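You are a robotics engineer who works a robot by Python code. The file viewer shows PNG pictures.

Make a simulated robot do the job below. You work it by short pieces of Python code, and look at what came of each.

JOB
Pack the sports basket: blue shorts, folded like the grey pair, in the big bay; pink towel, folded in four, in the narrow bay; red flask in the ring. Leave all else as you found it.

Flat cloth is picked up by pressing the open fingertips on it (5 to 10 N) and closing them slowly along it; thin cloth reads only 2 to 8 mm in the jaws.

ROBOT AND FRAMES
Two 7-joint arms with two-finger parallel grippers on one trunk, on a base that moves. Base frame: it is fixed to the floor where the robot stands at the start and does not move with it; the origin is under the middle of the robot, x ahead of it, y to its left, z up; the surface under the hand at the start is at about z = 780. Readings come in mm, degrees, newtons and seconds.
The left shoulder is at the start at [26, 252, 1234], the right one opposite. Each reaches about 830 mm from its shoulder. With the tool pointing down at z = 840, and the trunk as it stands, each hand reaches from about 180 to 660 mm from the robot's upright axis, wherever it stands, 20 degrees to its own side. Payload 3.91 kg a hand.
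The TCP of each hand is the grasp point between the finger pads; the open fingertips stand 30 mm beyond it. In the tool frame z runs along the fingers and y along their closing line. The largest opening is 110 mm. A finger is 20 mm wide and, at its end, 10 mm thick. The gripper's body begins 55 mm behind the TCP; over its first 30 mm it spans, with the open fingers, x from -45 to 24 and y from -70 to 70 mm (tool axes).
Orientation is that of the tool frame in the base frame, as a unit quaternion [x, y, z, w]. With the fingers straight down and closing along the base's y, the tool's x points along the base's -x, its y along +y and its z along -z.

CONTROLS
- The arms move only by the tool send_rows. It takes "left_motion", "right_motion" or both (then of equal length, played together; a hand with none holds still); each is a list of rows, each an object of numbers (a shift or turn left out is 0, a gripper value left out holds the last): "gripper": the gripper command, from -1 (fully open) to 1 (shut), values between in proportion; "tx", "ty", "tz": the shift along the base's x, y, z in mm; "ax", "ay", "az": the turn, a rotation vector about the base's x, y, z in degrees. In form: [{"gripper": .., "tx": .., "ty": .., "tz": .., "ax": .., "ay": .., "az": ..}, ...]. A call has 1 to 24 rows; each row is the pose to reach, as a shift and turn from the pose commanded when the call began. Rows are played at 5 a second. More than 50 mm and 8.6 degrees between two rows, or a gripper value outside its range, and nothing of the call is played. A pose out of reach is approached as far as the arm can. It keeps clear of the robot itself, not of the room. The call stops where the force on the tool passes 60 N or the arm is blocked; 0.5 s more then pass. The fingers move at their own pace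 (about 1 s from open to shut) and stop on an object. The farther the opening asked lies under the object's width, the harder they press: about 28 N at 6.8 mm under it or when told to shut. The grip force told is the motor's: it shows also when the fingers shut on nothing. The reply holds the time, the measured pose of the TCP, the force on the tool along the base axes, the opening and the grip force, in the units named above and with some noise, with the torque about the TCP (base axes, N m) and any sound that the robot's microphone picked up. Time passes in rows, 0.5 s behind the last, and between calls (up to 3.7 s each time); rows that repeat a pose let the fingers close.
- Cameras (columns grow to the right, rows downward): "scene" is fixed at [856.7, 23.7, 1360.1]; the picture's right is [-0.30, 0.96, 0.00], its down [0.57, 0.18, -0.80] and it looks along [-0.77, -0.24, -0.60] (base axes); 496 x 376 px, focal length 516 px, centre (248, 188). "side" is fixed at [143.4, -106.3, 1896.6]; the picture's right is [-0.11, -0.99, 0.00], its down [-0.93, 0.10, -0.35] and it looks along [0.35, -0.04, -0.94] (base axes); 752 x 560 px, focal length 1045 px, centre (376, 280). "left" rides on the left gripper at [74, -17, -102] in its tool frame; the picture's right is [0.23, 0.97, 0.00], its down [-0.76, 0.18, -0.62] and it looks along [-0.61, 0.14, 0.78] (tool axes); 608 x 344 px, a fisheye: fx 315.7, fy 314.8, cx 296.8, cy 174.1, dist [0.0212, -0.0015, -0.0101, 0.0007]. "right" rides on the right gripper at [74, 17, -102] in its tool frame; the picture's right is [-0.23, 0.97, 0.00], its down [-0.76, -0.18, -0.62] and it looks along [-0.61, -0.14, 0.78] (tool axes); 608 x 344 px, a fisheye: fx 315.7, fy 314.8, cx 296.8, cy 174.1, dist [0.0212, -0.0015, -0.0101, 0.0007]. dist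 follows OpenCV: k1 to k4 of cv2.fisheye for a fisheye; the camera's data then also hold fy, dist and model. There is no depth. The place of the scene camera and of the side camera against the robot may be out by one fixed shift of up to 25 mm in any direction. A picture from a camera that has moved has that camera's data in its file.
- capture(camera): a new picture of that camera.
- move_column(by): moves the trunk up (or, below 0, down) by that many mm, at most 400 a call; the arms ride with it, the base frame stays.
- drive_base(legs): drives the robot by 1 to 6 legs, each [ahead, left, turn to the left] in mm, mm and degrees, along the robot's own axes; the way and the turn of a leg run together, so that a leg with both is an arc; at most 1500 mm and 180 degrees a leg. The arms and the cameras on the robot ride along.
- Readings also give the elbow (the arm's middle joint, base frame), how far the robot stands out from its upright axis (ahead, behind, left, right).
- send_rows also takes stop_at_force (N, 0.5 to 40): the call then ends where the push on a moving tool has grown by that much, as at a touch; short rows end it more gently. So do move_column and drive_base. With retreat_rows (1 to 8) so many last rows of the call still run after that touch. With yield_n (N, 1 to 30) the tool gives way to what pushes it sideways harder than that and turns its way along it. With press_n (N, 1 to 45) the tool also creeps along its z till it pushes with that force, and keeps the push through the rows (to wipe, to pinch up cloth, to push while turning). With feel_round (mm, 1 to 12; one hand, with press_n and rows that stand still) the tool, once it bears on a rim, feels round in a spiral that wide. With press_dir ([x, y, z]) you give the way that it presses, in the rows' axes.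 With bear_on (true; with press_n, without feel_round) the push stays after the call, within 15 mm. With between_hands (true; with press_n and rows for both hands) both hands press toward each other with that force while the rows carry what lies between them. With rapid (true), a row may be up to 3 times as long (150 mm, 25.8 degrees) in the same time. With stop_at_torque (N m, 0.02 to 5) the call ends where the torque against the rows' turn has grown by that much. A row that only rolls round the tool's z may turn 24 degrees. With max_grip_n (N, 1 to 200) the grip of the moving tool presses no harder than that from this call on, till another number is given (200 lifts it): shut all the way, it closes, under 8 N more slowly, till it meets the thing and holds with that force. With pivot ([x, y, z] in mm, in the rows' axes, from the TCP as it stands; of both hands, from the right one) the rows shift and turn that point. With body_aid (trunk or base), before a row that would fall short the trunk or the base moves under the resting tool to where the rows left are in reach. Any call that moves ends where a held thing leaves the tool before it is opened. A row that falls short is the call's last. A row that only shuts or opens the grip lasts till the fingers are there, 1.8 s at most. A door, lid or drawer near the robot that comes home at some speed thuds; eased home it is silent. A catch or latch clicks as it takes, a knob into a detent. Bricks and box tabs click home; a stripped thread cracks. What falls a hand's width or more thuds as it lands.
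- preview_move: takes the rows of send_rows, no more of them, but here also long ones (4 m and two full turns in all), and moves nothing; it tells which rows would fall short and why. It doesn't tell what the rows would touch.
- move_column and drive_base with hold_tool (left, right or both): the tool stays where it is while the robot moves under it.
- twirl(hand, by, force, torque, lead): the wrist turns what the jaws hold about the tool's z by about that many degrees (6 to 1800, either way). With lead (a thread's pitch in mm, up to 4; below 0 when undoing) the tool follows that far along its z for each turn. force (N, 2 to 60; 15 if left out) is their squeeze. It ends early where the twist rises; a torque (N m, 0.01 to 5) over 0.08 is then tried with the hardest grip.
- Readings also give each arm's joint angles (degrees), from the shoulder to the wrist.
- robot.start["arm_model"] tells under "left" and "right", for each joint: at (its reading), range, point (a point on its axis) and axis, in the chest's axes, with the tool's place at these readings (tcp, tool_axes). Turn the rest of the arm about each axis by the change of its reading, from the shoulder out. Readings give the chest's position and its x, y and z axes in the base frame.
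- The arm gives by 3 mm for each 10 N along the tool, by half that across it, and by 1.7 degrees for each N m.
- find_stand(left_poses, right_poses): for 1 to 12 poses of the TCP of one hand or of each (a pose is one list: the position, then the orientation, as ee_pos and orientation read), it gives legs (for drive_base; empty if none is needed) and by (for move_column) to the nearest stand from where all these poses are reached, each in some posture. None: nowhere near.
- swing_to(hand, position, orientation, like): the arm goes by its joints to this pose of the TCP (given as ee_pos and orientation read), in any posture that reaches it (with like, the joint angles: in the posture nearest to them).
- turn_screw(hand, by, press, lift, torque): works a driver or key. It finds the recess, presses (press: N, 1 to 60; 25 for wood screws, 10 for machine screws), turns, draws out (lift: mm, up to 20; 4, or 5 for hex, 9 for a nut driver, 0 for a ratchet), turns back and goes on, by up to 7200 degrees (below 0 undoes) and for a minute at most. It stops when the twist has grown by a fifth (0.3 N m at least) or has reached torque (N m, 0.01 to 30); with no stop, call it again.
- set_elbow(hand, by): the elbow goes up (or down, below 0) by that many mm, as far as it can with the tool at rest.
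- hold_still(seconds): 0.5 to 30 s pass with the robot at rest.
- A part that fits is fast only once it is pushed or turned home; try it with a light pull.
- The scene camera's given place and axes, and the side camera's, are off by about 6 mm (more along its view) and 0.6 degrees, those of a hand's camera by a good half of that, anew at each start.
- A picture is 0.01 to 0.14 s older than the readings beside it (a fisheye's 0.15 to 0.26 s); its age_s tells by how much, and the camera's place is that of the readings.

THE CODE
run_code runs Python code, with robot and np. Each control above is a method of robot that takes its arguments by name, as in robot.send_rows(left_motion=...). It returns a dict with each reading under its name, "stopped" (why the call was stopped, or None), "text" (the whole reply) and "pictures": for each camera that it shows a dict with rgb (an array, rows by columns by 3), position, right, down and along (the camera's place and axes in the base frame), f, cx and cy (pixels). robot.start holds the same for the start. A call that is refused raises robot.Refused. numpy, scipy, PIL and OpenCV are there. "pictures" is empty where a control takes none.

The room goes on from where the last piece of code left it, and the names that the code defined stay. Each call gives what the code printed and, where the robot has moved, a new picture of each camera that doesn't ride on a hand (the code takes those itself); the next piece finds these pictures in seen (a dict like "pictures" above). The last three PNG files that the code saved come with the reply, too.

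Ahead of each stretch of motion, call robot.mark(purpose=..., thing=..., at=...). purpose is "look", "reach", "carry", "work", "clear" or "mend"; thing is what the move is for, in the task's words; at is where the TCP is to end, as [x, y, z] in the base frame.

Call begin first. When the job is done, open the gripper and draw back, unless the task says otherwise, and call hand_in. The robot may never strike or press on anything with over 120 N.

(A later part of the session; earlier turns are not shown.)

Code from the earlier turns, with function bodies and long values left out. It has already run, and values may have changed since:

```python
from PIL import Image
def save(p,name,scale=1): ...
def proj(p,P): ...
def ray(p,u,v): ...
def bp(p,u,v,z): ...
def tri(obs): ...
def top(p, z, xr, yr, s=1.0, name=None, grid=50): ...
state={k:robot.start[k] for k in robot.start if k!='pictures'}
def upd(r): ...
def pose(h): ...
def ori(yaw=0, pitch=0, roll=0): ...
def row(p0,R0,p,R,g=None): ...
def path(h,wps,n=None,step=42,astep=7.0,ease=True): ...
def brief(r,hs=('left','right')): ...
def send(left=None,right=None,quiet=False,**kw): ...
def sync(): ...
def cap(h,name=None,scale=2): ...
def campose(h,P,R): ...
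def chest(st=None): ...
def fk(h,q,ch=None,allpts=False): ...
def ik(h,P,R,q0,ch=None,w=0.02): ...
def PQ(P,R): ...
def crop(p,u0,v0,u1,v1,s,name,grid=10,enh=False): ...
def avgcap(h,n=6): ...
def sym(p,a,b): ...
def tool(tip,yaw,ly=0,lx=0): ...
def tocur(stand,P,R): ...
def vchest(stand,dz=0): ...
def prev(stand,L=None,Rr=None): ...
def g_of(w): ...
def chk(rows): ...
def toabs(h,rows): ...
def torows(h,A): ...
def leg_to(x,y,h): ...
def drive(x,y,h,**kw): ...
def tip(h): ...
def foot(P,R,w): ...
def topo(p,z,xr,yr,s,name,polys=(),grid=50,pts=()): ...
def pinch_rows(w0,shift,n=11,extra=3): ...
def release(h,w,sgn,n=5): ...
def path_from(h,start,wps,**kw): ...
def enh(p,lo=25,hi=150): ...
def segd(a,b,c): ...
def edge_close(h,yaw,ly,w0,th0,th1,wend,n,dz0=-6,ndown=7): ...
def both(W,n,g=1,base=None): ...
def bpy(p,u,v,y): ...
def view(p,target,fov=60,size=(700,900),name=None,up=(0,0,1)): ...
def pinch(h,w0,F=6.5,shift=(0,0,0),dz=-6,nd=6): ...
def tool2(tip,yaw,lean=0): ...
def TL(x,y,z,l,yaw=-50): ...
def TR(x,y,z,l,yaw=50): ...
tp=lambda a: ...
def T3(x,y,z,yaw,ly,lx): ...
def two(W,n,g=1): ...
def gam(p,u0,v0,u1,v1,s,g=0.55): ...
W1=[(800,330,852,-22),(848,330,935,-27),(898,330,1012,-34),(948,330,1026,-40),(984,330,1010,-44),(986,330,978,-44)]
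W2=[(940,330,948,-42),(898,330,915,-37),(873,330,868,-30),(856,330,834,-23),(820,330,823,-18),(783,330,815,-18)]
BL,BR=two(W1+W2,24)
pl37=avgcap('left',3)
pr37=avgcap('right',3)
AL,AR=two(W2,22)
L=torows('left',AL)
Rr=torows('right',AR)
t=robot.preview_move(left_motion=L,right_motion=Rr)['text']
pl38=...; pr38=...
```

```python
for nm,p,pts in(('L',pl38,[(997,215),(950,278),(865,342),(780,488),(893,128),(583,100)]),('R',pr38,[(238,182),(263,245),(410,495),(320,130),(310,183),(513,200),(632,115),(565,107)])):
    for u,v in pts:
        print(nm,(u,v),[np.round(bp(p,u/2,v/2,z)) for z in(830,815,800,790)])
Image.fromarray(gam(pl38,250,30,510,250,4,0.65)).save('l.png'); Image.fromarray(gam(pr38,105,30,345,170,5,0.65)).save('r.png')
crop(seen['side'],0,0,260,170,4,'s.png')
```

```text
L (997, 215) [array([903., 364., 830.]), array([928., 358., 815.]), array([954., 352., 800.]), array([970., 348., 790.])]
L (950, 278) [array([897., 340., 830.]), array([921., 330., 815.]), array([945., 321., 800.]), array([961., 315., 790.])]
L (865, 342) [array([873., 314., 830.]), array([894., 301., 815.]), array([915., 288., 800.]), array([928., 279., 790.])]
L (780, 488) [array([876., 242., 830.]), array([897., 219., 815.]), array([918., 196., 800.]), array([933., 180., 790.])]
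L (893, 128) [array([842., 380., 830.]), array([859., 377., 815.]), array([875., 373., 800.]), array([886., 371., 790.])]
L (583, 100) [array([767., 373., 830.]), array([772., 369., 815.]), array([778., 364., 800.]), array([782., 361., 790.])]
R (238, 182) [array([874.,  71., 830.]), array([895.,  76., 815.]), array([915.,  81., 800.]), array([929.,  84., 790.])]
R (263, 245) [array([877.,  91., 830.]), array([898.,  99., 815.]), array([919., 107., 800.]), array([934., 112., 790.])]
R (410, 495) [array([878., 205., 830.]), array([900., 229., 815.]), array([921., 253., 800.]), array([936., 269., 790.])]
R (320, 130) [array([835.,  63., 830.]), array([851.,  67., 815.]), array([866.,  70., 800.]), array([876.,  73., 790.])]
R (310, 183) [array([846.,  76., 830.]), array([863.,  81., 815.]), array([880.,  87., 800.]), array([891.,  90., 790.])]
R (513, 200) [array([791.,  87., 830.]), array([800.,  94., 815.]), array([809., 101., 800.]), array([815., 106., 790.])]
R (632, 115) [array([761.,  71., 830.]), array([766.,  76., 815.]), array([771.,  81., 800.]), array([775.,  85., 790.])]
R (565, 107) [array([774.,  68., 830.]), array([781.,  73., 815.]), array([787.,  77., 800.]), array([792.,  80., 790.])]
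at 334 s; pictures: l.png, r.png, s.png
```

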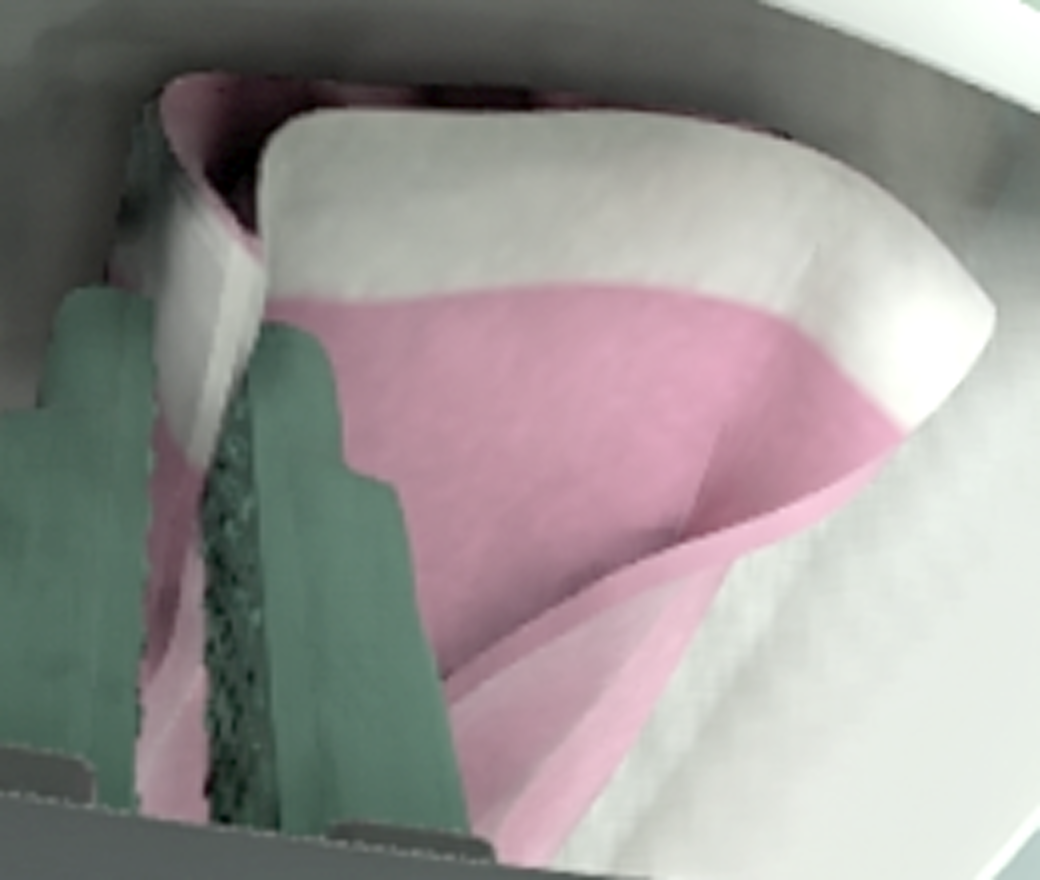

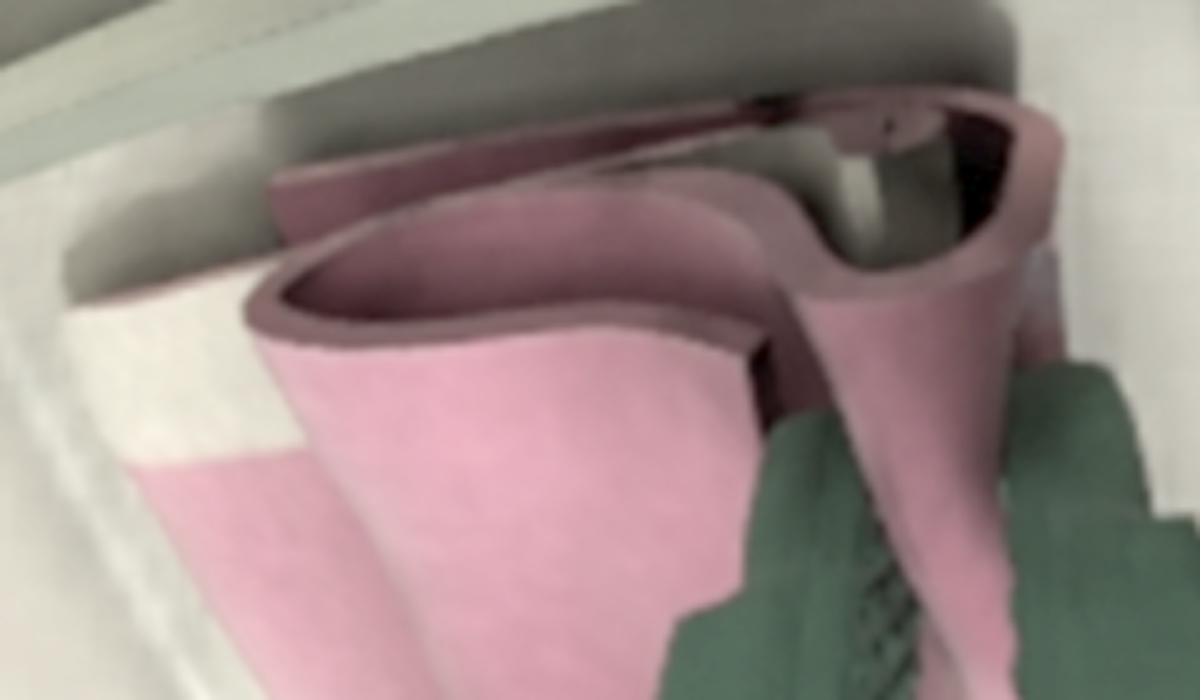

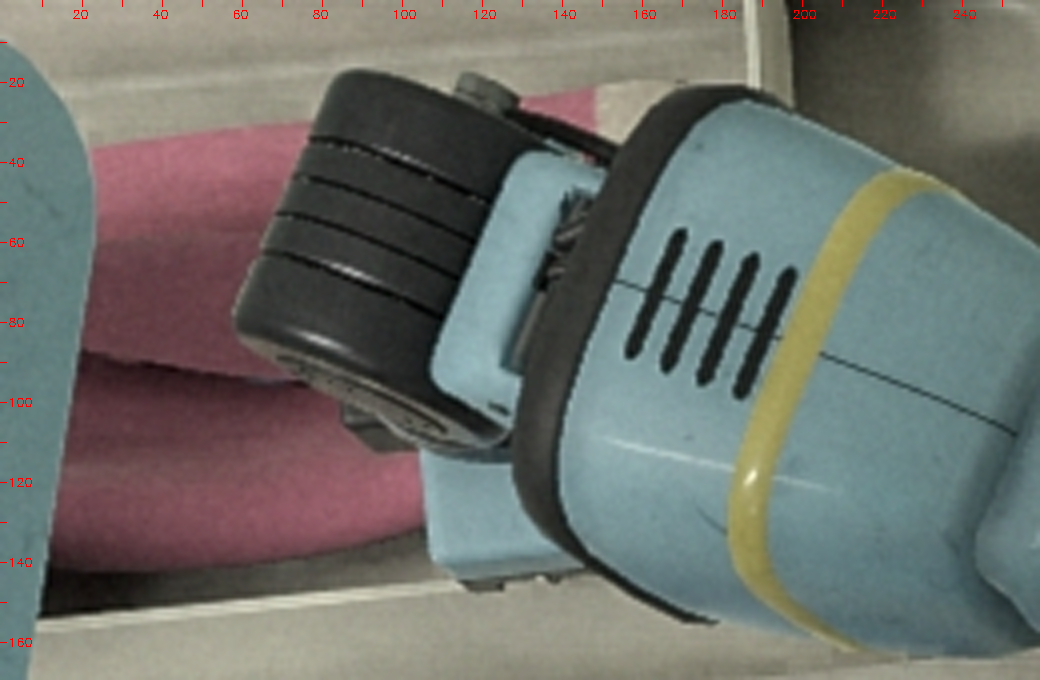

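```python
for nm,p,pts in(('L',pl37,[(312,35),(352,130),(345,250),(352,420),(500,2)]),('R',pr37,[(838,22),(835,230),(835,420),(760,8)])):
    for u,v in pts: print(nm,(u,v),[np.round(bp(p,u/2,v/2,z)) for z in(855,845)])
F=np.array([485,-168,950.])
for x,z,l in[(783,815,-18),(800,845,-40),(800,845,-45),(803,852,-48),(810,862,-50),(797,845,-55)]:
    for h,y,yaw in(('left',330,-90),('right',109,90)):
        P,R=tool([x,y,z],yaw,0,l)
        q,e1,e2=ik(h,P,R,state[h+'_joint angles']); _,_,pts=fk(h,q,None,True)
        c=P+R.apply([74,-17 if h=='left' else 17,-102])
        print(h,x,z,l,q,e1,'elb',np.round(pts[3]),'wr',np.round(pts[5]),'cam',np.round(c),round(min(segd(pts[3],pts[5],F),segd(pts[1],pts[3],F))))
save(robot.start['pictures']['side'],'s0.png',1.5); save(robot.start['pictures']['scene'],'s1.png',2)
```

```text
L (312, 35) [array([964., 355., 855.]), array([968., 352., 845.])]
L (352, 130) [array([981., 317., 855.]), array([986., 313., 845.])]
L (345, 250) [array([980., 265., 855.]), array([985., 258., 845.])]
L (352, 420) [array([982., 163., 855.]), array([987., 151., 845.])]
L (500, 2) [array([1040.,  365.,  855.]), array([1048.,  364.,  845.])]
R (838, 22) [array([978.,  83., 855.]), array([983.,  85., 845.])]
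R (835, 230) [array([984., 168., 855.]), array([989., 175., 845.])]
R (835, 420) [array([983., 280., 855.]), array([987., 292., 845.])]
R (760, 8) [array([1009.,   78.,  855.]), array([1015.,   81.,  845.])]
left 783 815 -18 [ 77.7  19.  -87.9  80.1  49.7 -72.  -22.5] 0.0 elb [ 556.  585. 1091.] wr [ 715.  329. 1024.] cam [726. 404. 935.] 553
right 783 815 -18 [ 75.9  28.1 -85.1  84.9  50.1 -70.4 -28.5] 0.0 elb [ 530. -129. 1092.] wr [ 715.  109. 1024.] cam [726.  35. 935.] 154
left 800 845 -40 [ 75.   23.1 -90.1  92.5  22.3 -71.2  -7.1] 0.0 elb [ 543.  608. 1080.] wr [ 659.  330. 1014.] cam [702. 404. 935.] 532
right 800 845 -40 [ 71.5  32.7 -85.2  97.2  22.  -67.1 -13.5] 0.0 elb [ 508. -153. 1077.] wr [ 659.  109. 1014.] cam [702.  35. 935.] 130
left 800 845 -45 [ 73.2  23.5 -90.8  93.9  14.8 -71.3  -3.7] 0.0 elb [ 537.  611. 1071.] wr [ 645.  330. 1001.] cam [695. 404. 926.] 526
right 800 845 -45 [ 69.1  33.2 -85.2  98.7  14.1 -66.5 -10.1] 0.0 elb [ 500. -155. 1067.] wr [ 644.  109. 1001.] cam [695.  35. 926.] 119
left 803 852 -48 [ 72.9  23.7 -91.   94.8  11.2 -71.7  -2.3] 0.0 elb [ 536.  612. 1070.] wr [ 640.  330. 1000.] cam [694. 404. 928.] 524
right 803 852 -48 [ 68.5  33.5 -85.1  99.5  10.2 -66.5  -8.6] 0.0 elb [ 498. -157. 1065.] wr [640. 109. 999.] cam [694.  35. 928.] 116
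left 810 862 -50 [ 73.3  23.7 -90.9  94.9   9.6 -71.7  -1.9] 0.0 elb [ 537.  612. 1072.] wr [ 641.  330. 1003.] cam [698. 404. 934.] 524
right 810 862 -50 [ 68.8  33.6 -84.7  99.7   8.6 -66.4  -8.2] 0.0 elb [ 499. -157. 1067.] wr [ 641.  109. 1003.] cam [698.  35. 934.] 118
left 797 845 -55 [ 69.8  23.8 -93.1  95.5  -0.3 -72.2   3.3] 0.0 elb [ 526.  613. 1055.] wr [617. 330. 971.] cam [679. 404. 907.] 515
right 797 845 -55 [ 64.5  33.9 -85.9 100.3  -2.3 -65.8  -2.8] 0.0 elb [ 484. -159. 1049.] wr [617. 109. 971.] cam [679.  35. 907.] 98
at 334 s; pictures: s0.png, s1.png
```

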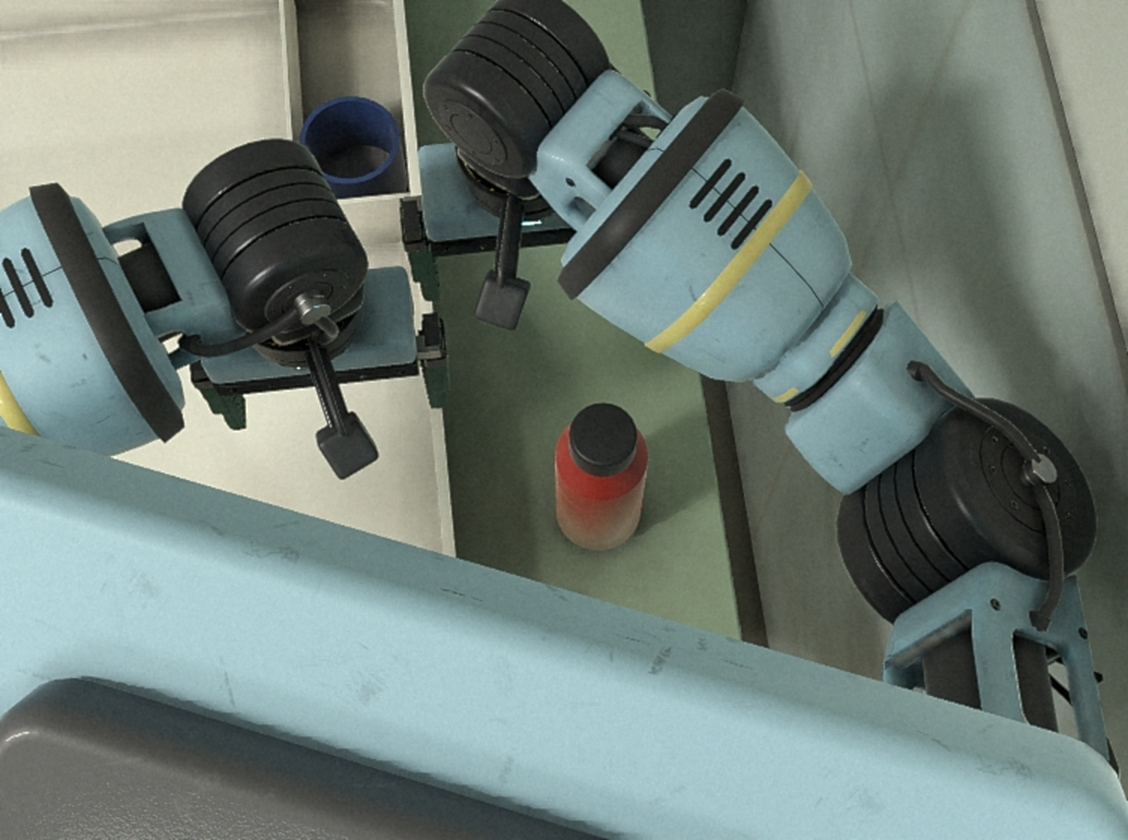

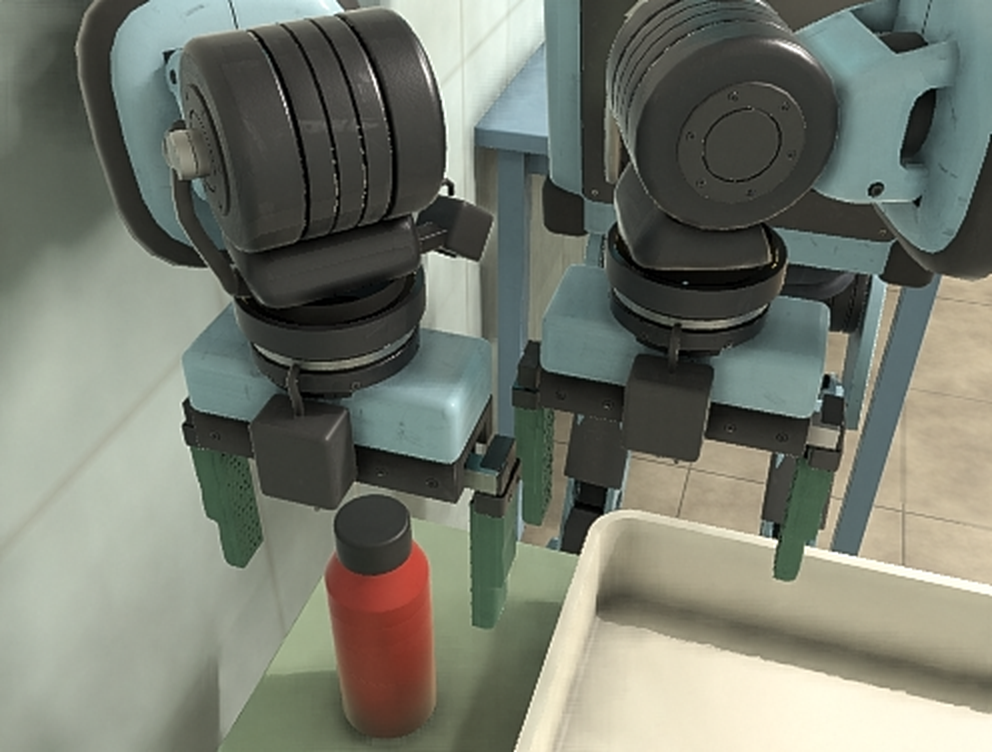

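```python
robot.mark(purpose='mend',thing='pink towel',at=[780,330,870])
AL,AR=two([(800,330,858,-24),(828,330,906,-32),(852,330,942,-40)],9)
L=torows('left',AL); Rr=torows('right',AR); print(chk(L),chk(Rr))
t=robot.preview_move(left_motion=L,right_motion=Rr)['text']; print(t)
if 'every row' in t:
    send(L,Rr)
    pl39=avgcap('left',3); pr39=avgcap('right',3)
    Image.fromarray(gam(pl39,0,0,608,344,2,0.7)).save('l.png'); Image.fromarray(gam(pr39,0,0,608,344,2,0.7)).save('r.png')
    print(tip('left'),tip('right'))
```

```text
(9, np.float64(19.6), np.float64(3.2)) (9, np.float64(19.6), np.float64(3.2))
every row is in reach
t 336.4 stopped: None
  left [832.2, 330.2, 965.4] [0.664, 0.665, 0.241, 0.244] F [-0.3, 0.0, -0.7] w 8.1 gf 24.0 J [86.3, 22.4, -86.6, 90.0, 35.1, -73.4, -14.7] elb [568.9, 604.0, 1137.0]
  right [833.2, 109.2, 966.7] [0.666, -0.664, 0.24, -0.242] F [0.4, -0.9, 1.5] w 10.4 gf 26.8 J [83.6, 31.5, -82.5, 94.3, 35.9, -70.3, -21.5] elb [539.0, -146.8, 1132.0]
   ["left joints allow a turn about the tool's z of: [190.0, -240.0]", "right joints allow a turn about the tool's z of: [250.0, -190.0]"] [232.7, 256.9, -0.6] [241.9, 256.3, 1237.5]
[851.52277979 330.09501748 942.45181576] [852.41984058 109.30865307 943.66554922]
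at 338 s; pictures: scene, side, l.png, r.png
```

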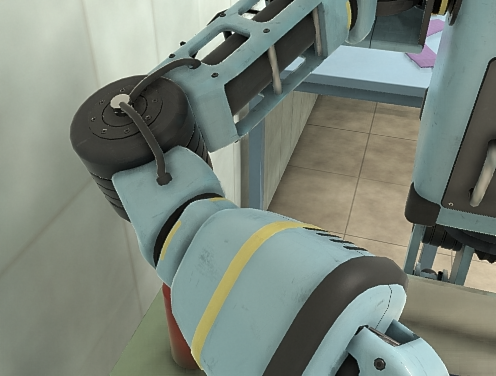

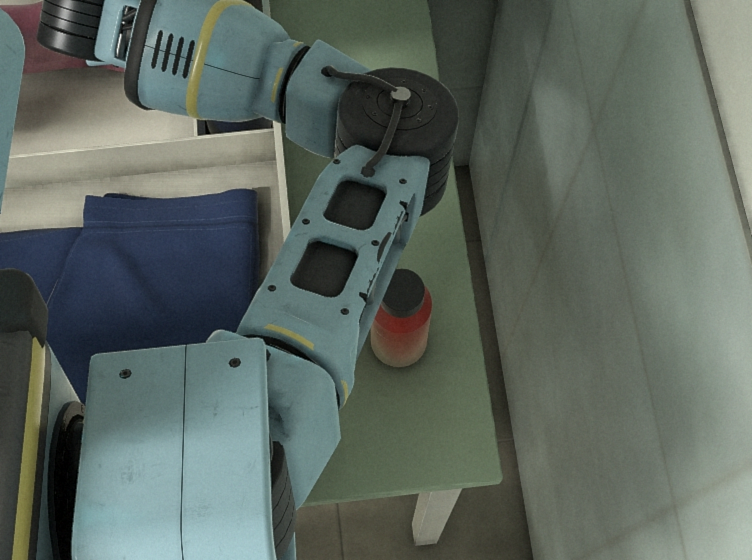

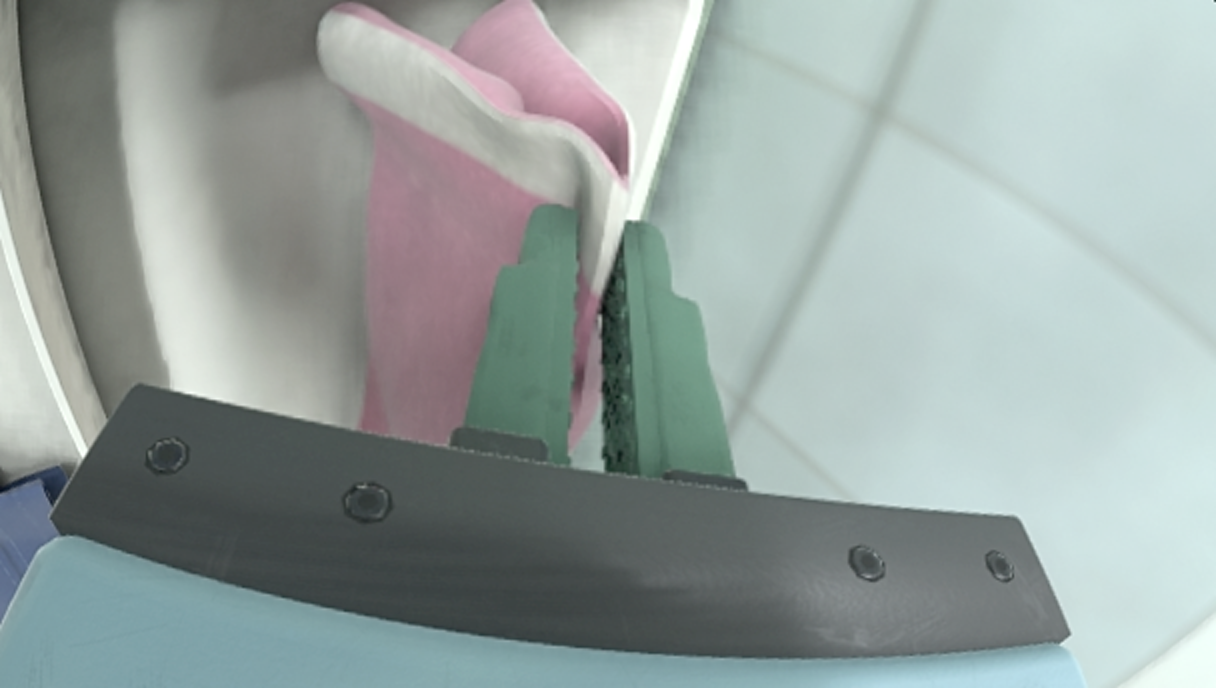

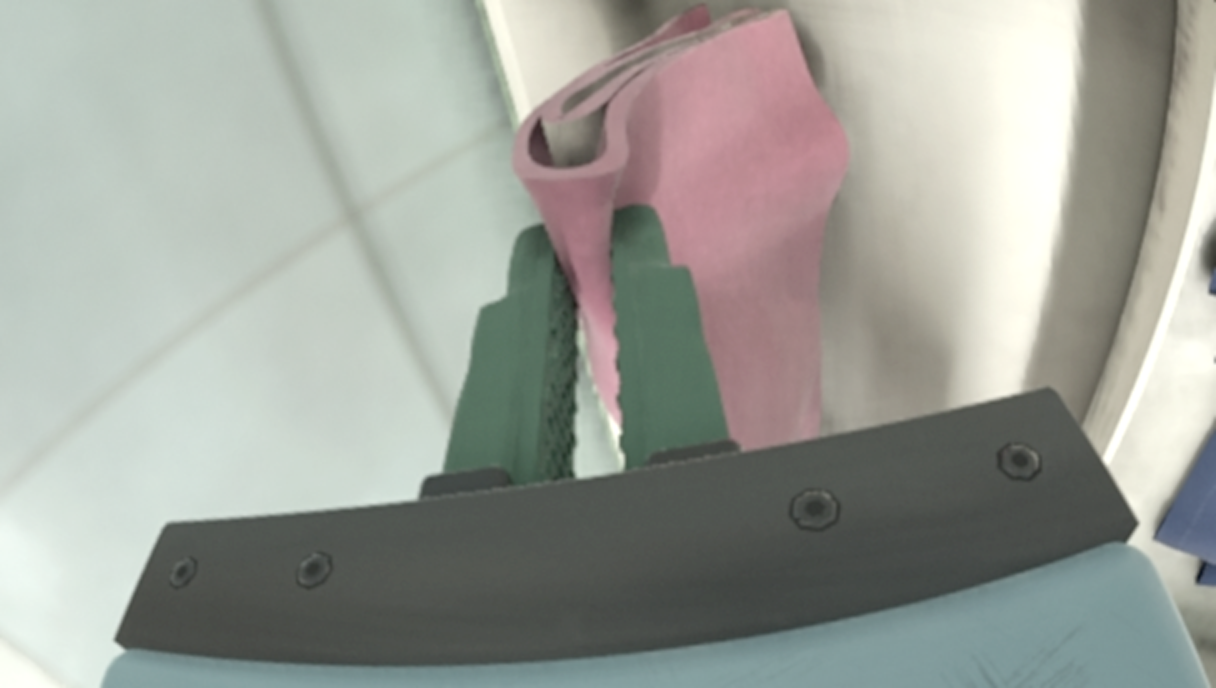

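```python
AL,AR=two([(900,330,941,-44),(924,330,930,-46),(922,330,909,-46)],11)
L=torows('left',AL); Rr=torows('right',AR); print(chk(L),chk(Rr))
t=robot.preview_move(left_motion=L,right_motion=Rr)['text']; print(t)
if 'every row' in t:
    send(L,Rr)
    pl40=avgcap('left',3); pr40=avgcap('right',3)
    c=topo(pl40,790,(700,1000),(0,450),1.5,'c.png'); d=topo(pr40,790,(700,1000),(0,450),1.5,'d.png')
    Image.fromarray(gam(pl40,0,0,608,344,2,0.7)).save('l.png'); Image.fromarray(gam(pr40,0,0,608,344,2,0.7)).save('r.png')
    Image.fromarray(np.hstack([c,d])).save('cd.png')
    print(tip('left'),tip('right'))
```

```text
(11, np.float64(12.0), np.float64(0.8)) (11, np.float64(12.0), np.float64(0.8))
every row is in reach
t 340.8 stopped: None
  left [900.3, 330.6, 929.9] [0.652, 0.65, 0.277, 0.277] F [-0.4, -0.1, -0.5] w 8.1 gf 23.8 J [84.1, 15.7, -88.3, 70.5, 28.8, -59.4, -17.3] elb [573.0, 565.9, 1122.0]
  right [900.3, 109.6, 931.0] [0.651, -0.65, 0.278, -0.276] F [0.3, -1.1, 1.9] w 10.0 gf 25.8 J [81.5, 24.1, -83.8, 75.4, 29.0, -57.0, -23.4] elb [551.0, -107.0, 1116.0]
   ["left joints allow a turn about the tool's z of: [190.0, -240.0]", "right joints allow a turn about the tool's z of: [250.0, -190.0]"] [232.7, 256.9, -0.6] [241.6, 256.3, 1238.0]
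[921.91628351 330.56679526 909.09771203] [921.92784906 109.53854531 910.20980114]
at 341 s; pictures: scene, side, l.png, r.png, cd.png
```

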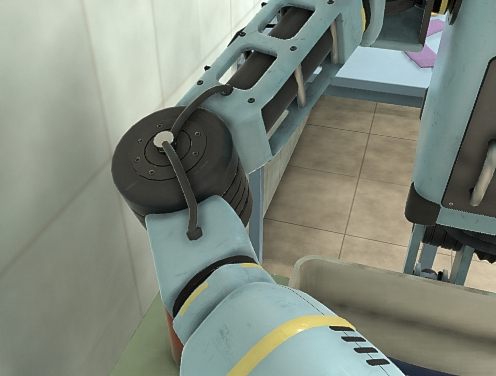

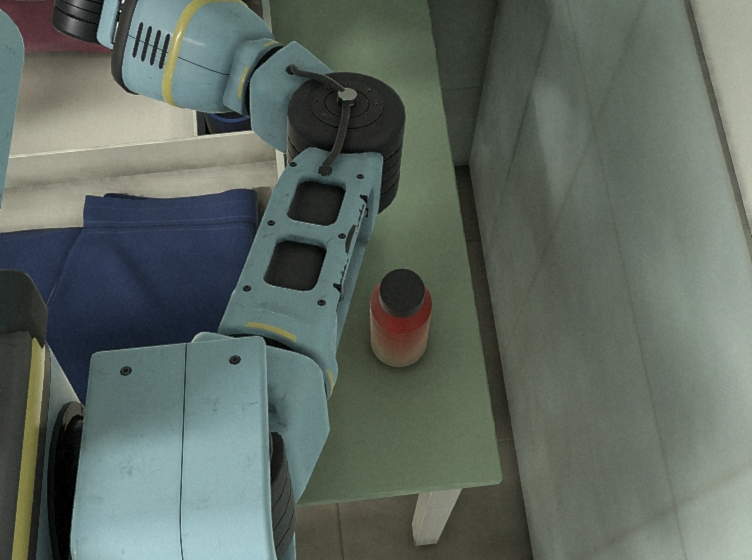

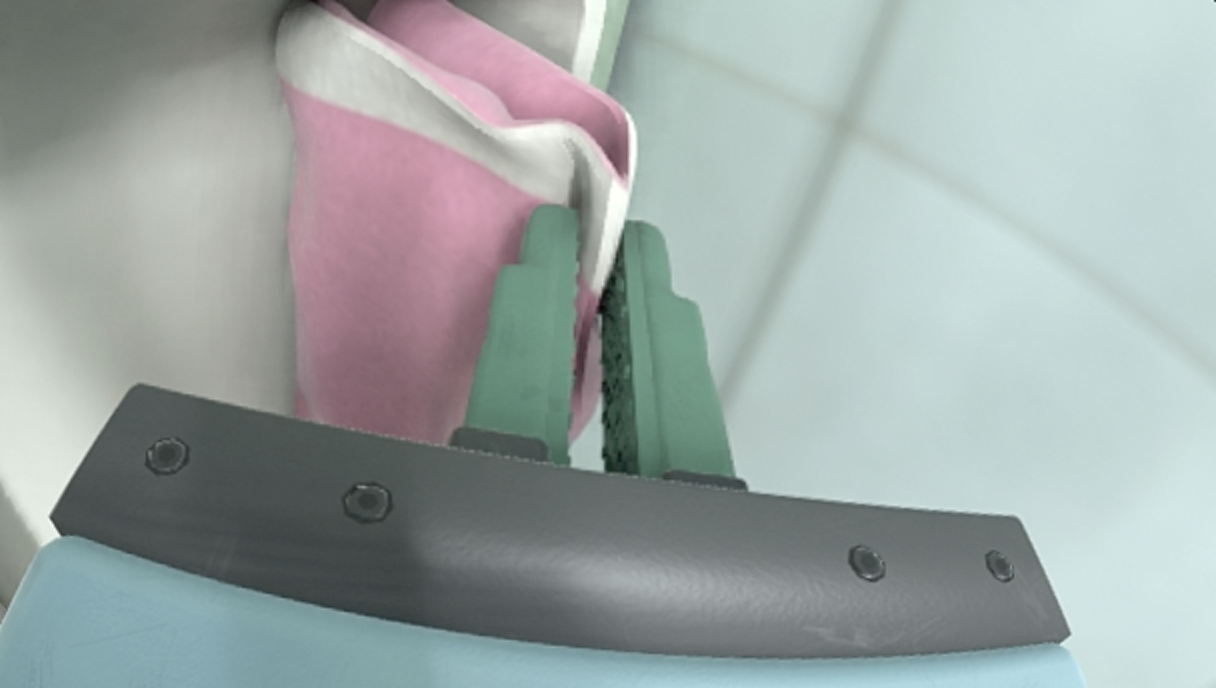

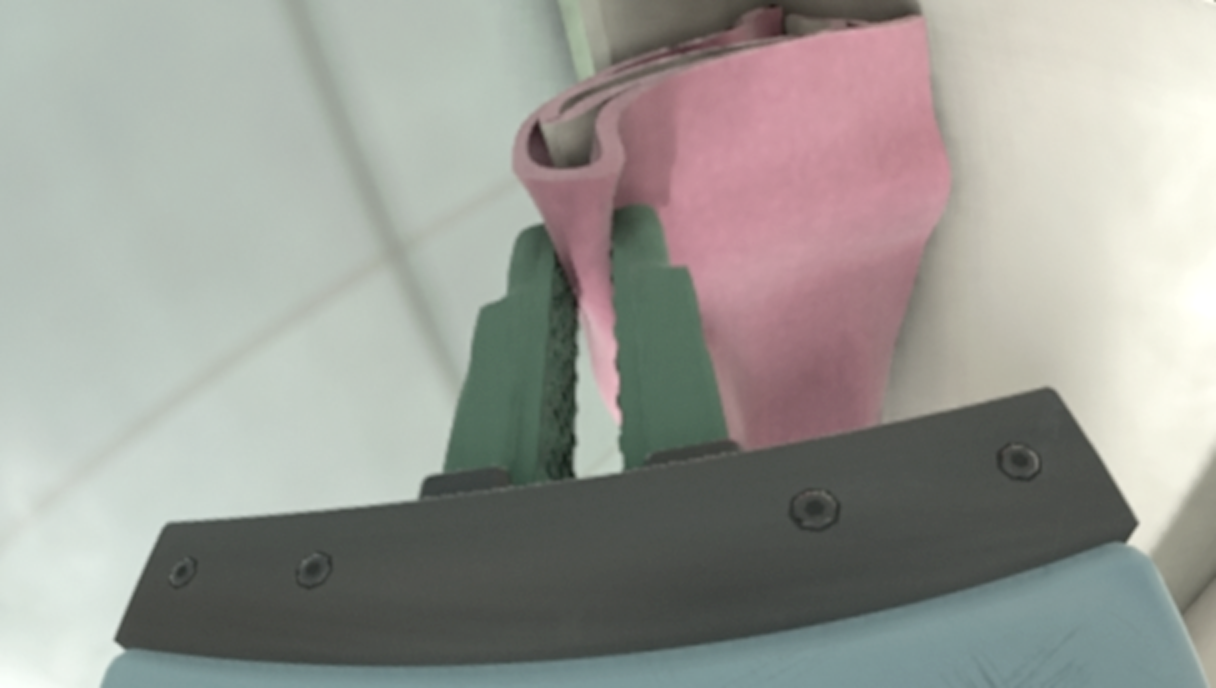

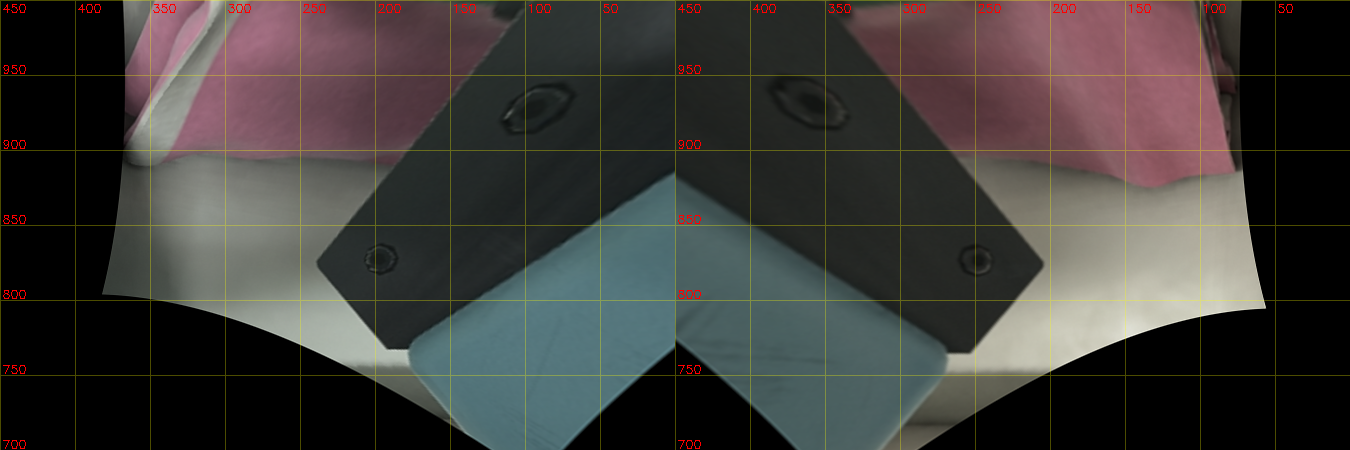

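```python
AL,AR=two([(906,330,914,-46),(884,330,915,-46),(860,330,911,-46),(836,330,903,-46),(814,330,890,-46),(797,330,874,-46),(785,330,858,-47)],14)
L=torows('left',AL); Rr=torows('right',AR); print(chk(L),chk(Rr))
t=robot.preview_move(left_motion=L,right_motion=Rr)['text']; print(t)
P,R,_=AR[-1]; q,e1,e2=ik('right',P,R,state['right_joint angles']); print(fk('right',q,None,True)[2][3])
if 'every row' in t:
    send(L,Rr)
    pl41=avgcap('left',5); pr41=avgcap('right',5)
    Image.fromarray(gam(pl41,0,0,608,344,2,0.7)).save('l.png'); Image.fromarray(gam(pr41,0,0,608,344,2,0.7)).save('r.png')
    print(tip('left'),tip('right'))
```

```text
(14, np.float64(12.7), np.float64(0.6)) (14, np.float64(12.7), np.float64(0.6))
every row is in reach
[ 497.12084535 -165.16799612 1071.955733  ]
t 344.2 stopped: None
  left [762.8, 331.4, 878.0] [0.648, 0.649, 0.282, 0.283] F [-0.3, -0.3, -0.4] w 8.1 gf 23.4 J [74.6, 25.1, -93.4, 99.3, 12.6, -74.2, 0.1] elb [538.0, 618.9, 1077.9]
  right [762.8, 109.5, 879.1] [-0.649, 0.649, -0.281, 0.281] F [0.3, -1.2, 1.8] w 10.0 gf 26.5 J [70.5, 35.1, -87.7, 104.0, 11.9, -69.3, -6.5] elb [499.0, -165.1, 1074.9]
   ["left joints allow a turn about the tool's z of: [220.0, -220.0]", "right joints allow a turn about the tool's z of: [230.0, -210.0]"] [232.7, 256.9, -0.6] [241.6, 256.4, 1237.9]
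[784.76840668 331.37805576 857.56990881] [784.67719179 109.5        858.57225099]
at 344 s; pictures: scene, side, l.png, r.png
```

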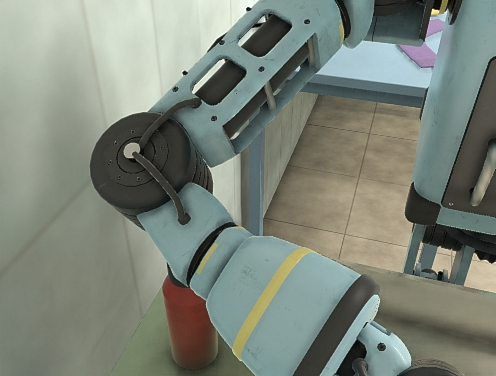

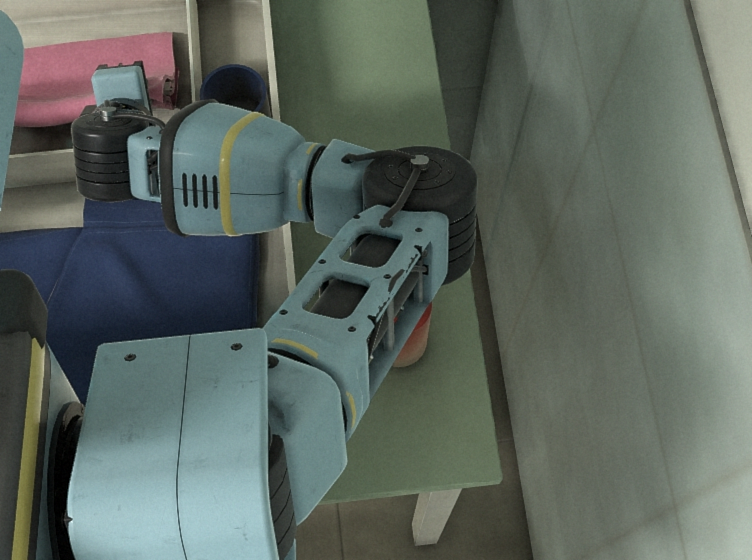

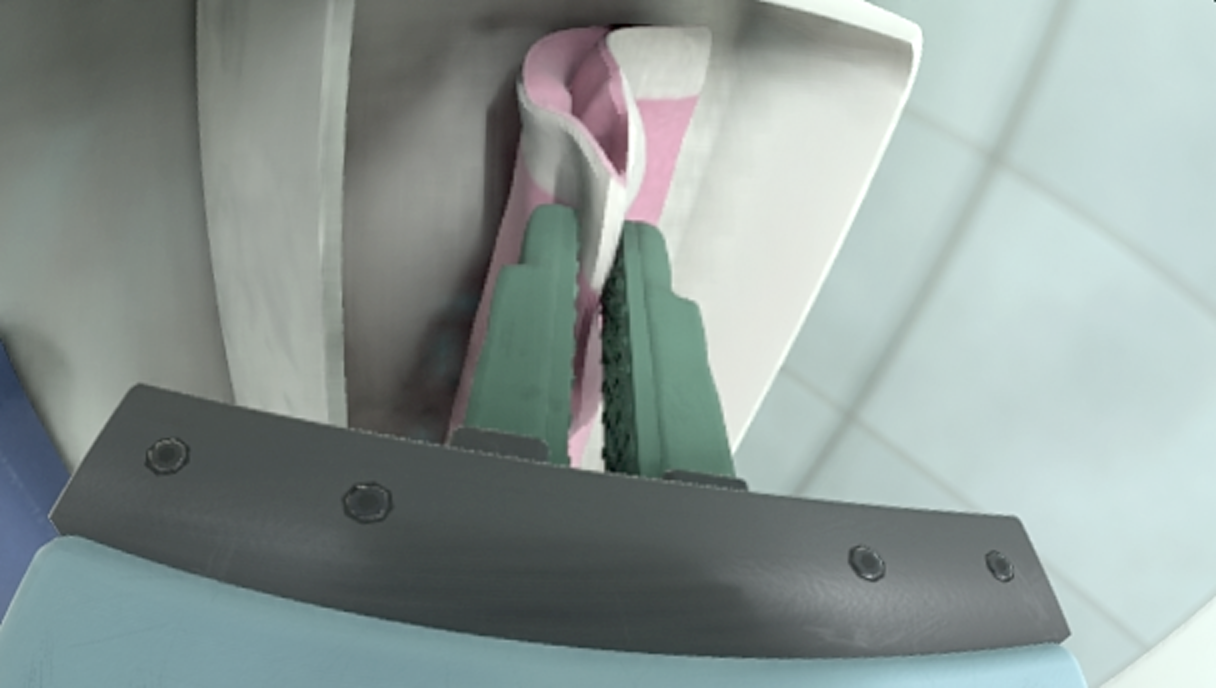

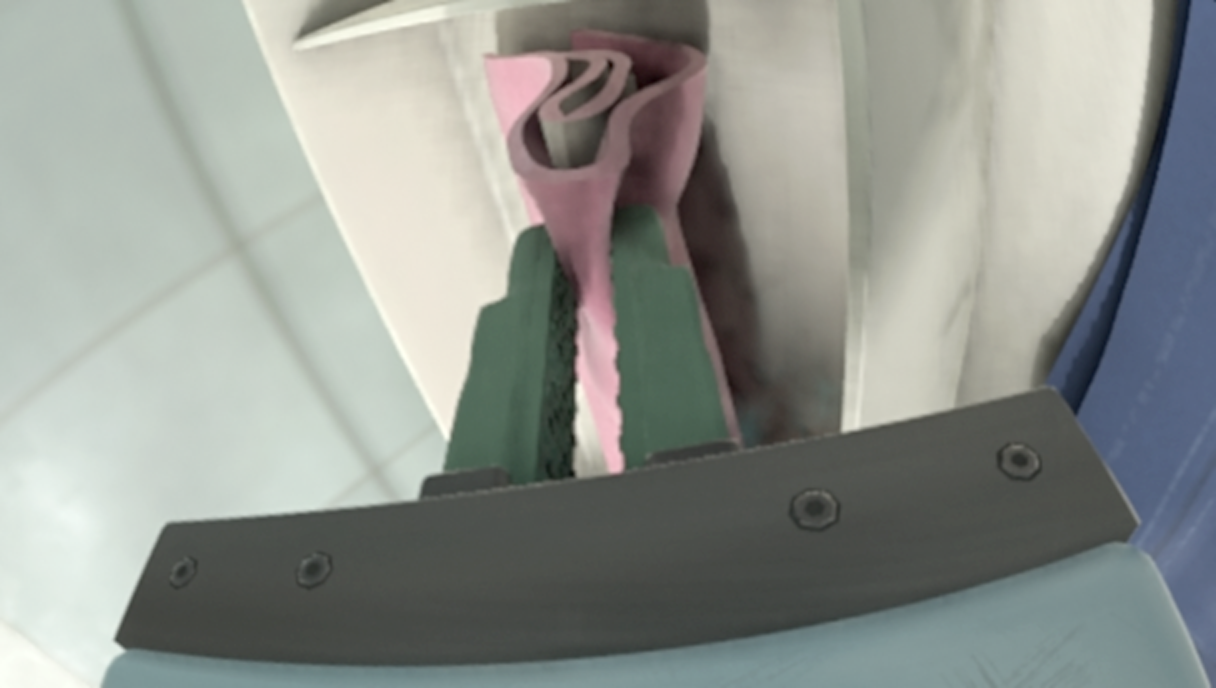

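```python
for nm,p,pts in(('L',pl41,[(710,30),(698,97),(660,218),(520,75),(500,220)]),('R',pr41,[(484,55),(530,215),(573,33),(705,55),(680,215),(630,65)])):
    for u,v in pts:
        print(nm,(u,v),[np.round(bp(p,u/2,v/2,z)) for z in(830,815,800,790)])
pr41=avgcap('right',10); pl41=avgcap('left',10)
Image.fromarray(gam(pr41,225,0,385,130,6,0.8)).save('r.png'); Image.fromarray(gam(pl41,225,0,385,130,6,0.8)).save('l.png')
crop(seen['side'],0,0,260,170,4,'s.png')
```

```text
L (710, 30) [array([850., 382., 830.]), array([875., 378., 815.]), array([900., 375., 800.]), array([917., 372., 790.])]
L (698, 97) [array([856., 359., 830.]), array([882., 352., 815.]), array([907., 345., 800.]), array([925., 341., 790.])]
L (660, 218) [array([857., 312., 830.]), array([883., 299., 815.]), array([909., 285., 800.]), array([926., 276., 790.])]
L (520, 75) [array([776., 368., 830.]), array([791., 362., 815.]), array([805., 357., 800.]), array([815., 353., 790.])]
L (500, 220) [array([779., 329., 830.]), array([794., 318., 815.]), array([808., 306., 800.]), array([818., 299., 790.])]
R (484, 55) [array([853.,  69., 830.]), array([878.,  73., 815.]), array([903.,  78., 800.]), array([919.,  81., 790.])]
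R (530, 215) [array([856., 129., 830.]), array([881., 142., 815.]), array([906., 155., 800.]), array([923., 164., 790.])]
R (573, 33) [array([807.,  63., 830.]), array([826.,  67., 815.]), array([844.,  71., 800.]), array([856.,  74., 790.])]
R (705, 55) [array([765.,  69., 830.]), array([778.,  74., 815.]), array([790.,  78., 800.]), array([798.,  81., 790.])]
R (680, 215) [array([782., 113., 830.]), array([797., 124., 815.]), array([812., 135., 800.]), array([822., 142., 790.])]
R (630, 65) [array([789.,  72., 830.]), array([805.,  77., 815.]), array([821.,  82., 800.]), array([831.,  86., 790.])]
at 344 s; pictures: r.png, l.png, s.png
```

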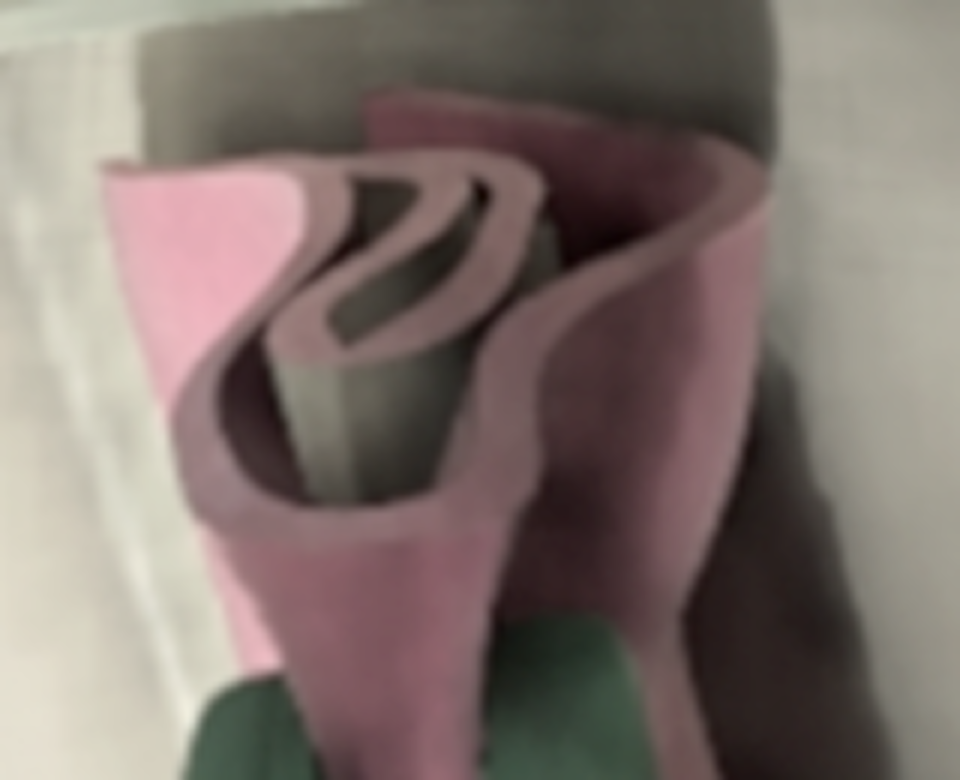

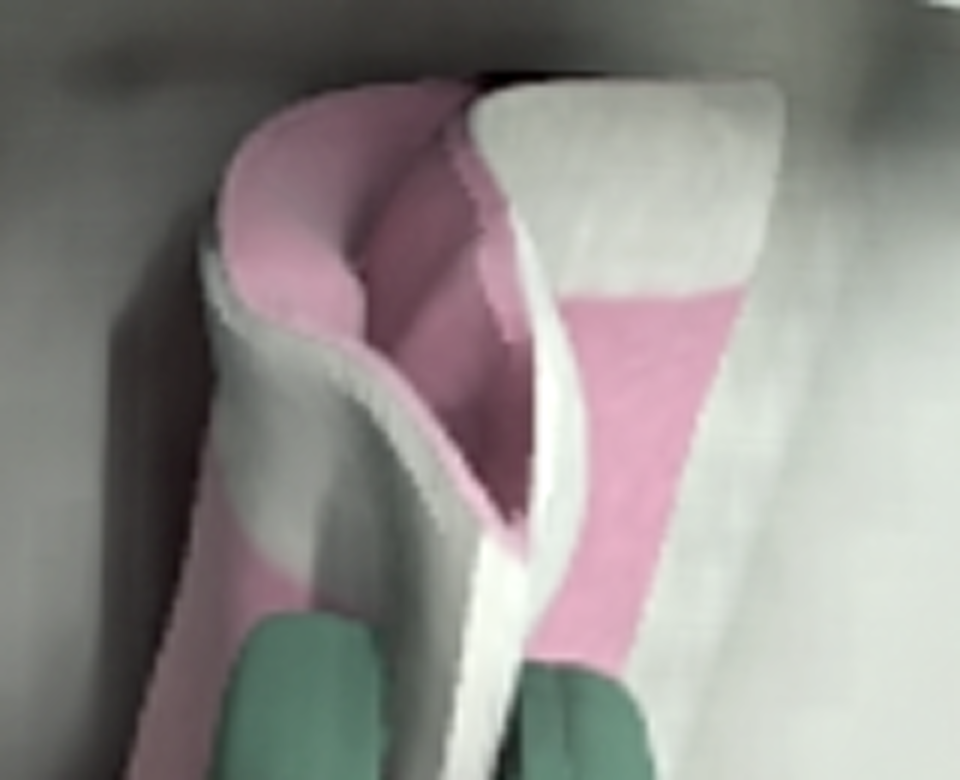

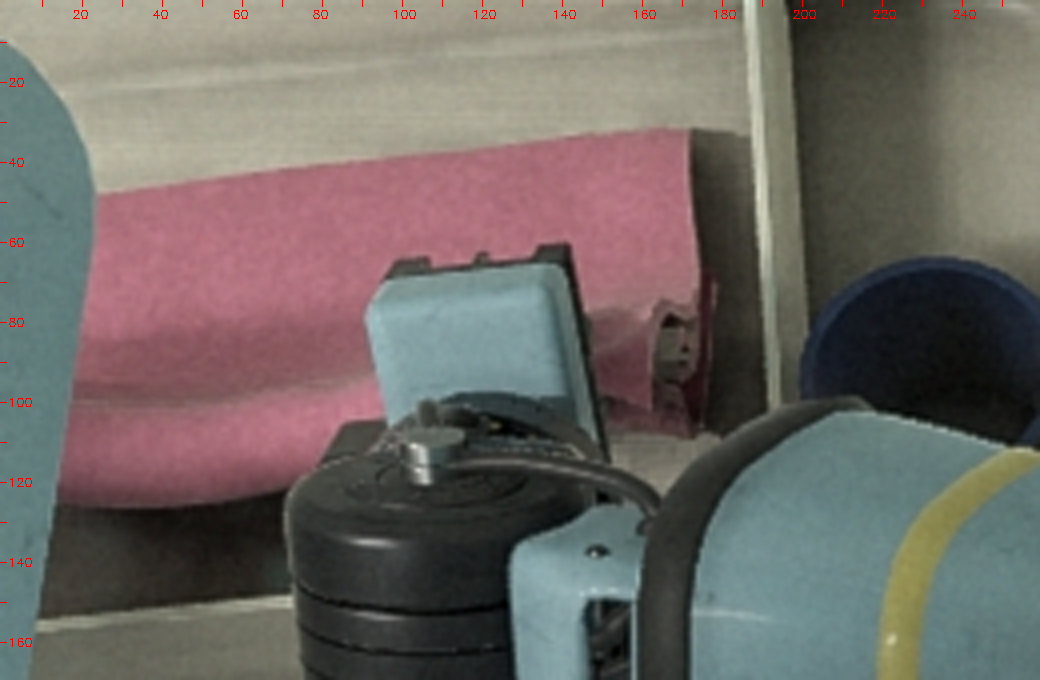

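```python
robot.mark(purpose='mend',thing='pink towel',at=[768,330,829])
AL,AR=two([(815,330,895,-47),(850,330,930,-47),(886,330,943,-47),(920,330,936,-47)],11)
L=torows('left',AL); Rr=torows('right',AR); print(chk(L),chk(Rr))
t=robot.preview_move(left_motion=L,right_motion=Rr)['text']; print(t)
if 'every row' in t:
    send(L,Rr)
    pl42=avgcap('left',3); pr42=avgcap('right',3)
    c=topo(pl42,805,(700,1000),(0,450),1.5,'c.png'); d=topo(pr42,805,(700,1000),(0,450),1.5,'d.png')
    Image.fromarray(gam(pl42,0,0,608,344,2,0.7)).save('l.png'); Image.fromarray(gam(pr42,0,0,608,344,2,0.7)).save('r.png')
    Image.fromarray(np.hstack([c,d])).save('cd.png')
    print(tip('left'),tip('right'))
```

```text
(11, np.float64(18.5), np.float64(0.0)) (11, np.float64(18.5), np.float64(0.0))
every row is in reach
t 347.0 stopped: None
  left [898.1, 330.1, 956.7] [0.649, 0.648, 0.282, 0.282] F [-0.2, -0.1, -0.5] w 8.1 gf 23.8 J [85.6, 17.1, -86.9, 74.3, 29.1, -62.4, -17.6] elb [574.9, 574.2, 1132.1]
  right [897.6, 109.8, 957.5] [-0.648, 0.649, -0.281, 0.282] F [0.0, -1.3, 1.8] w 10.0 gf 26.1 J [82.8, 25.6, -82.2, 79.1, 29.6, -59.7, -23.8] elb [550.9, -115.0, 1124.0]
   ["left joints allow a turn about the tool's z of: [190.0, -240.0]", "right joints allow a turn about the tool's z of: [250.0, -190.0]"] [232.7, 256.9, -0.6] [241.7, 256.3, 1237.7]
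[920.04188289 330.08308259 936.24142016] [919.51534529 109.82202903 937.01300033]
at 348 s; pictures: scene, side, l.png, r.png, cd.png
```

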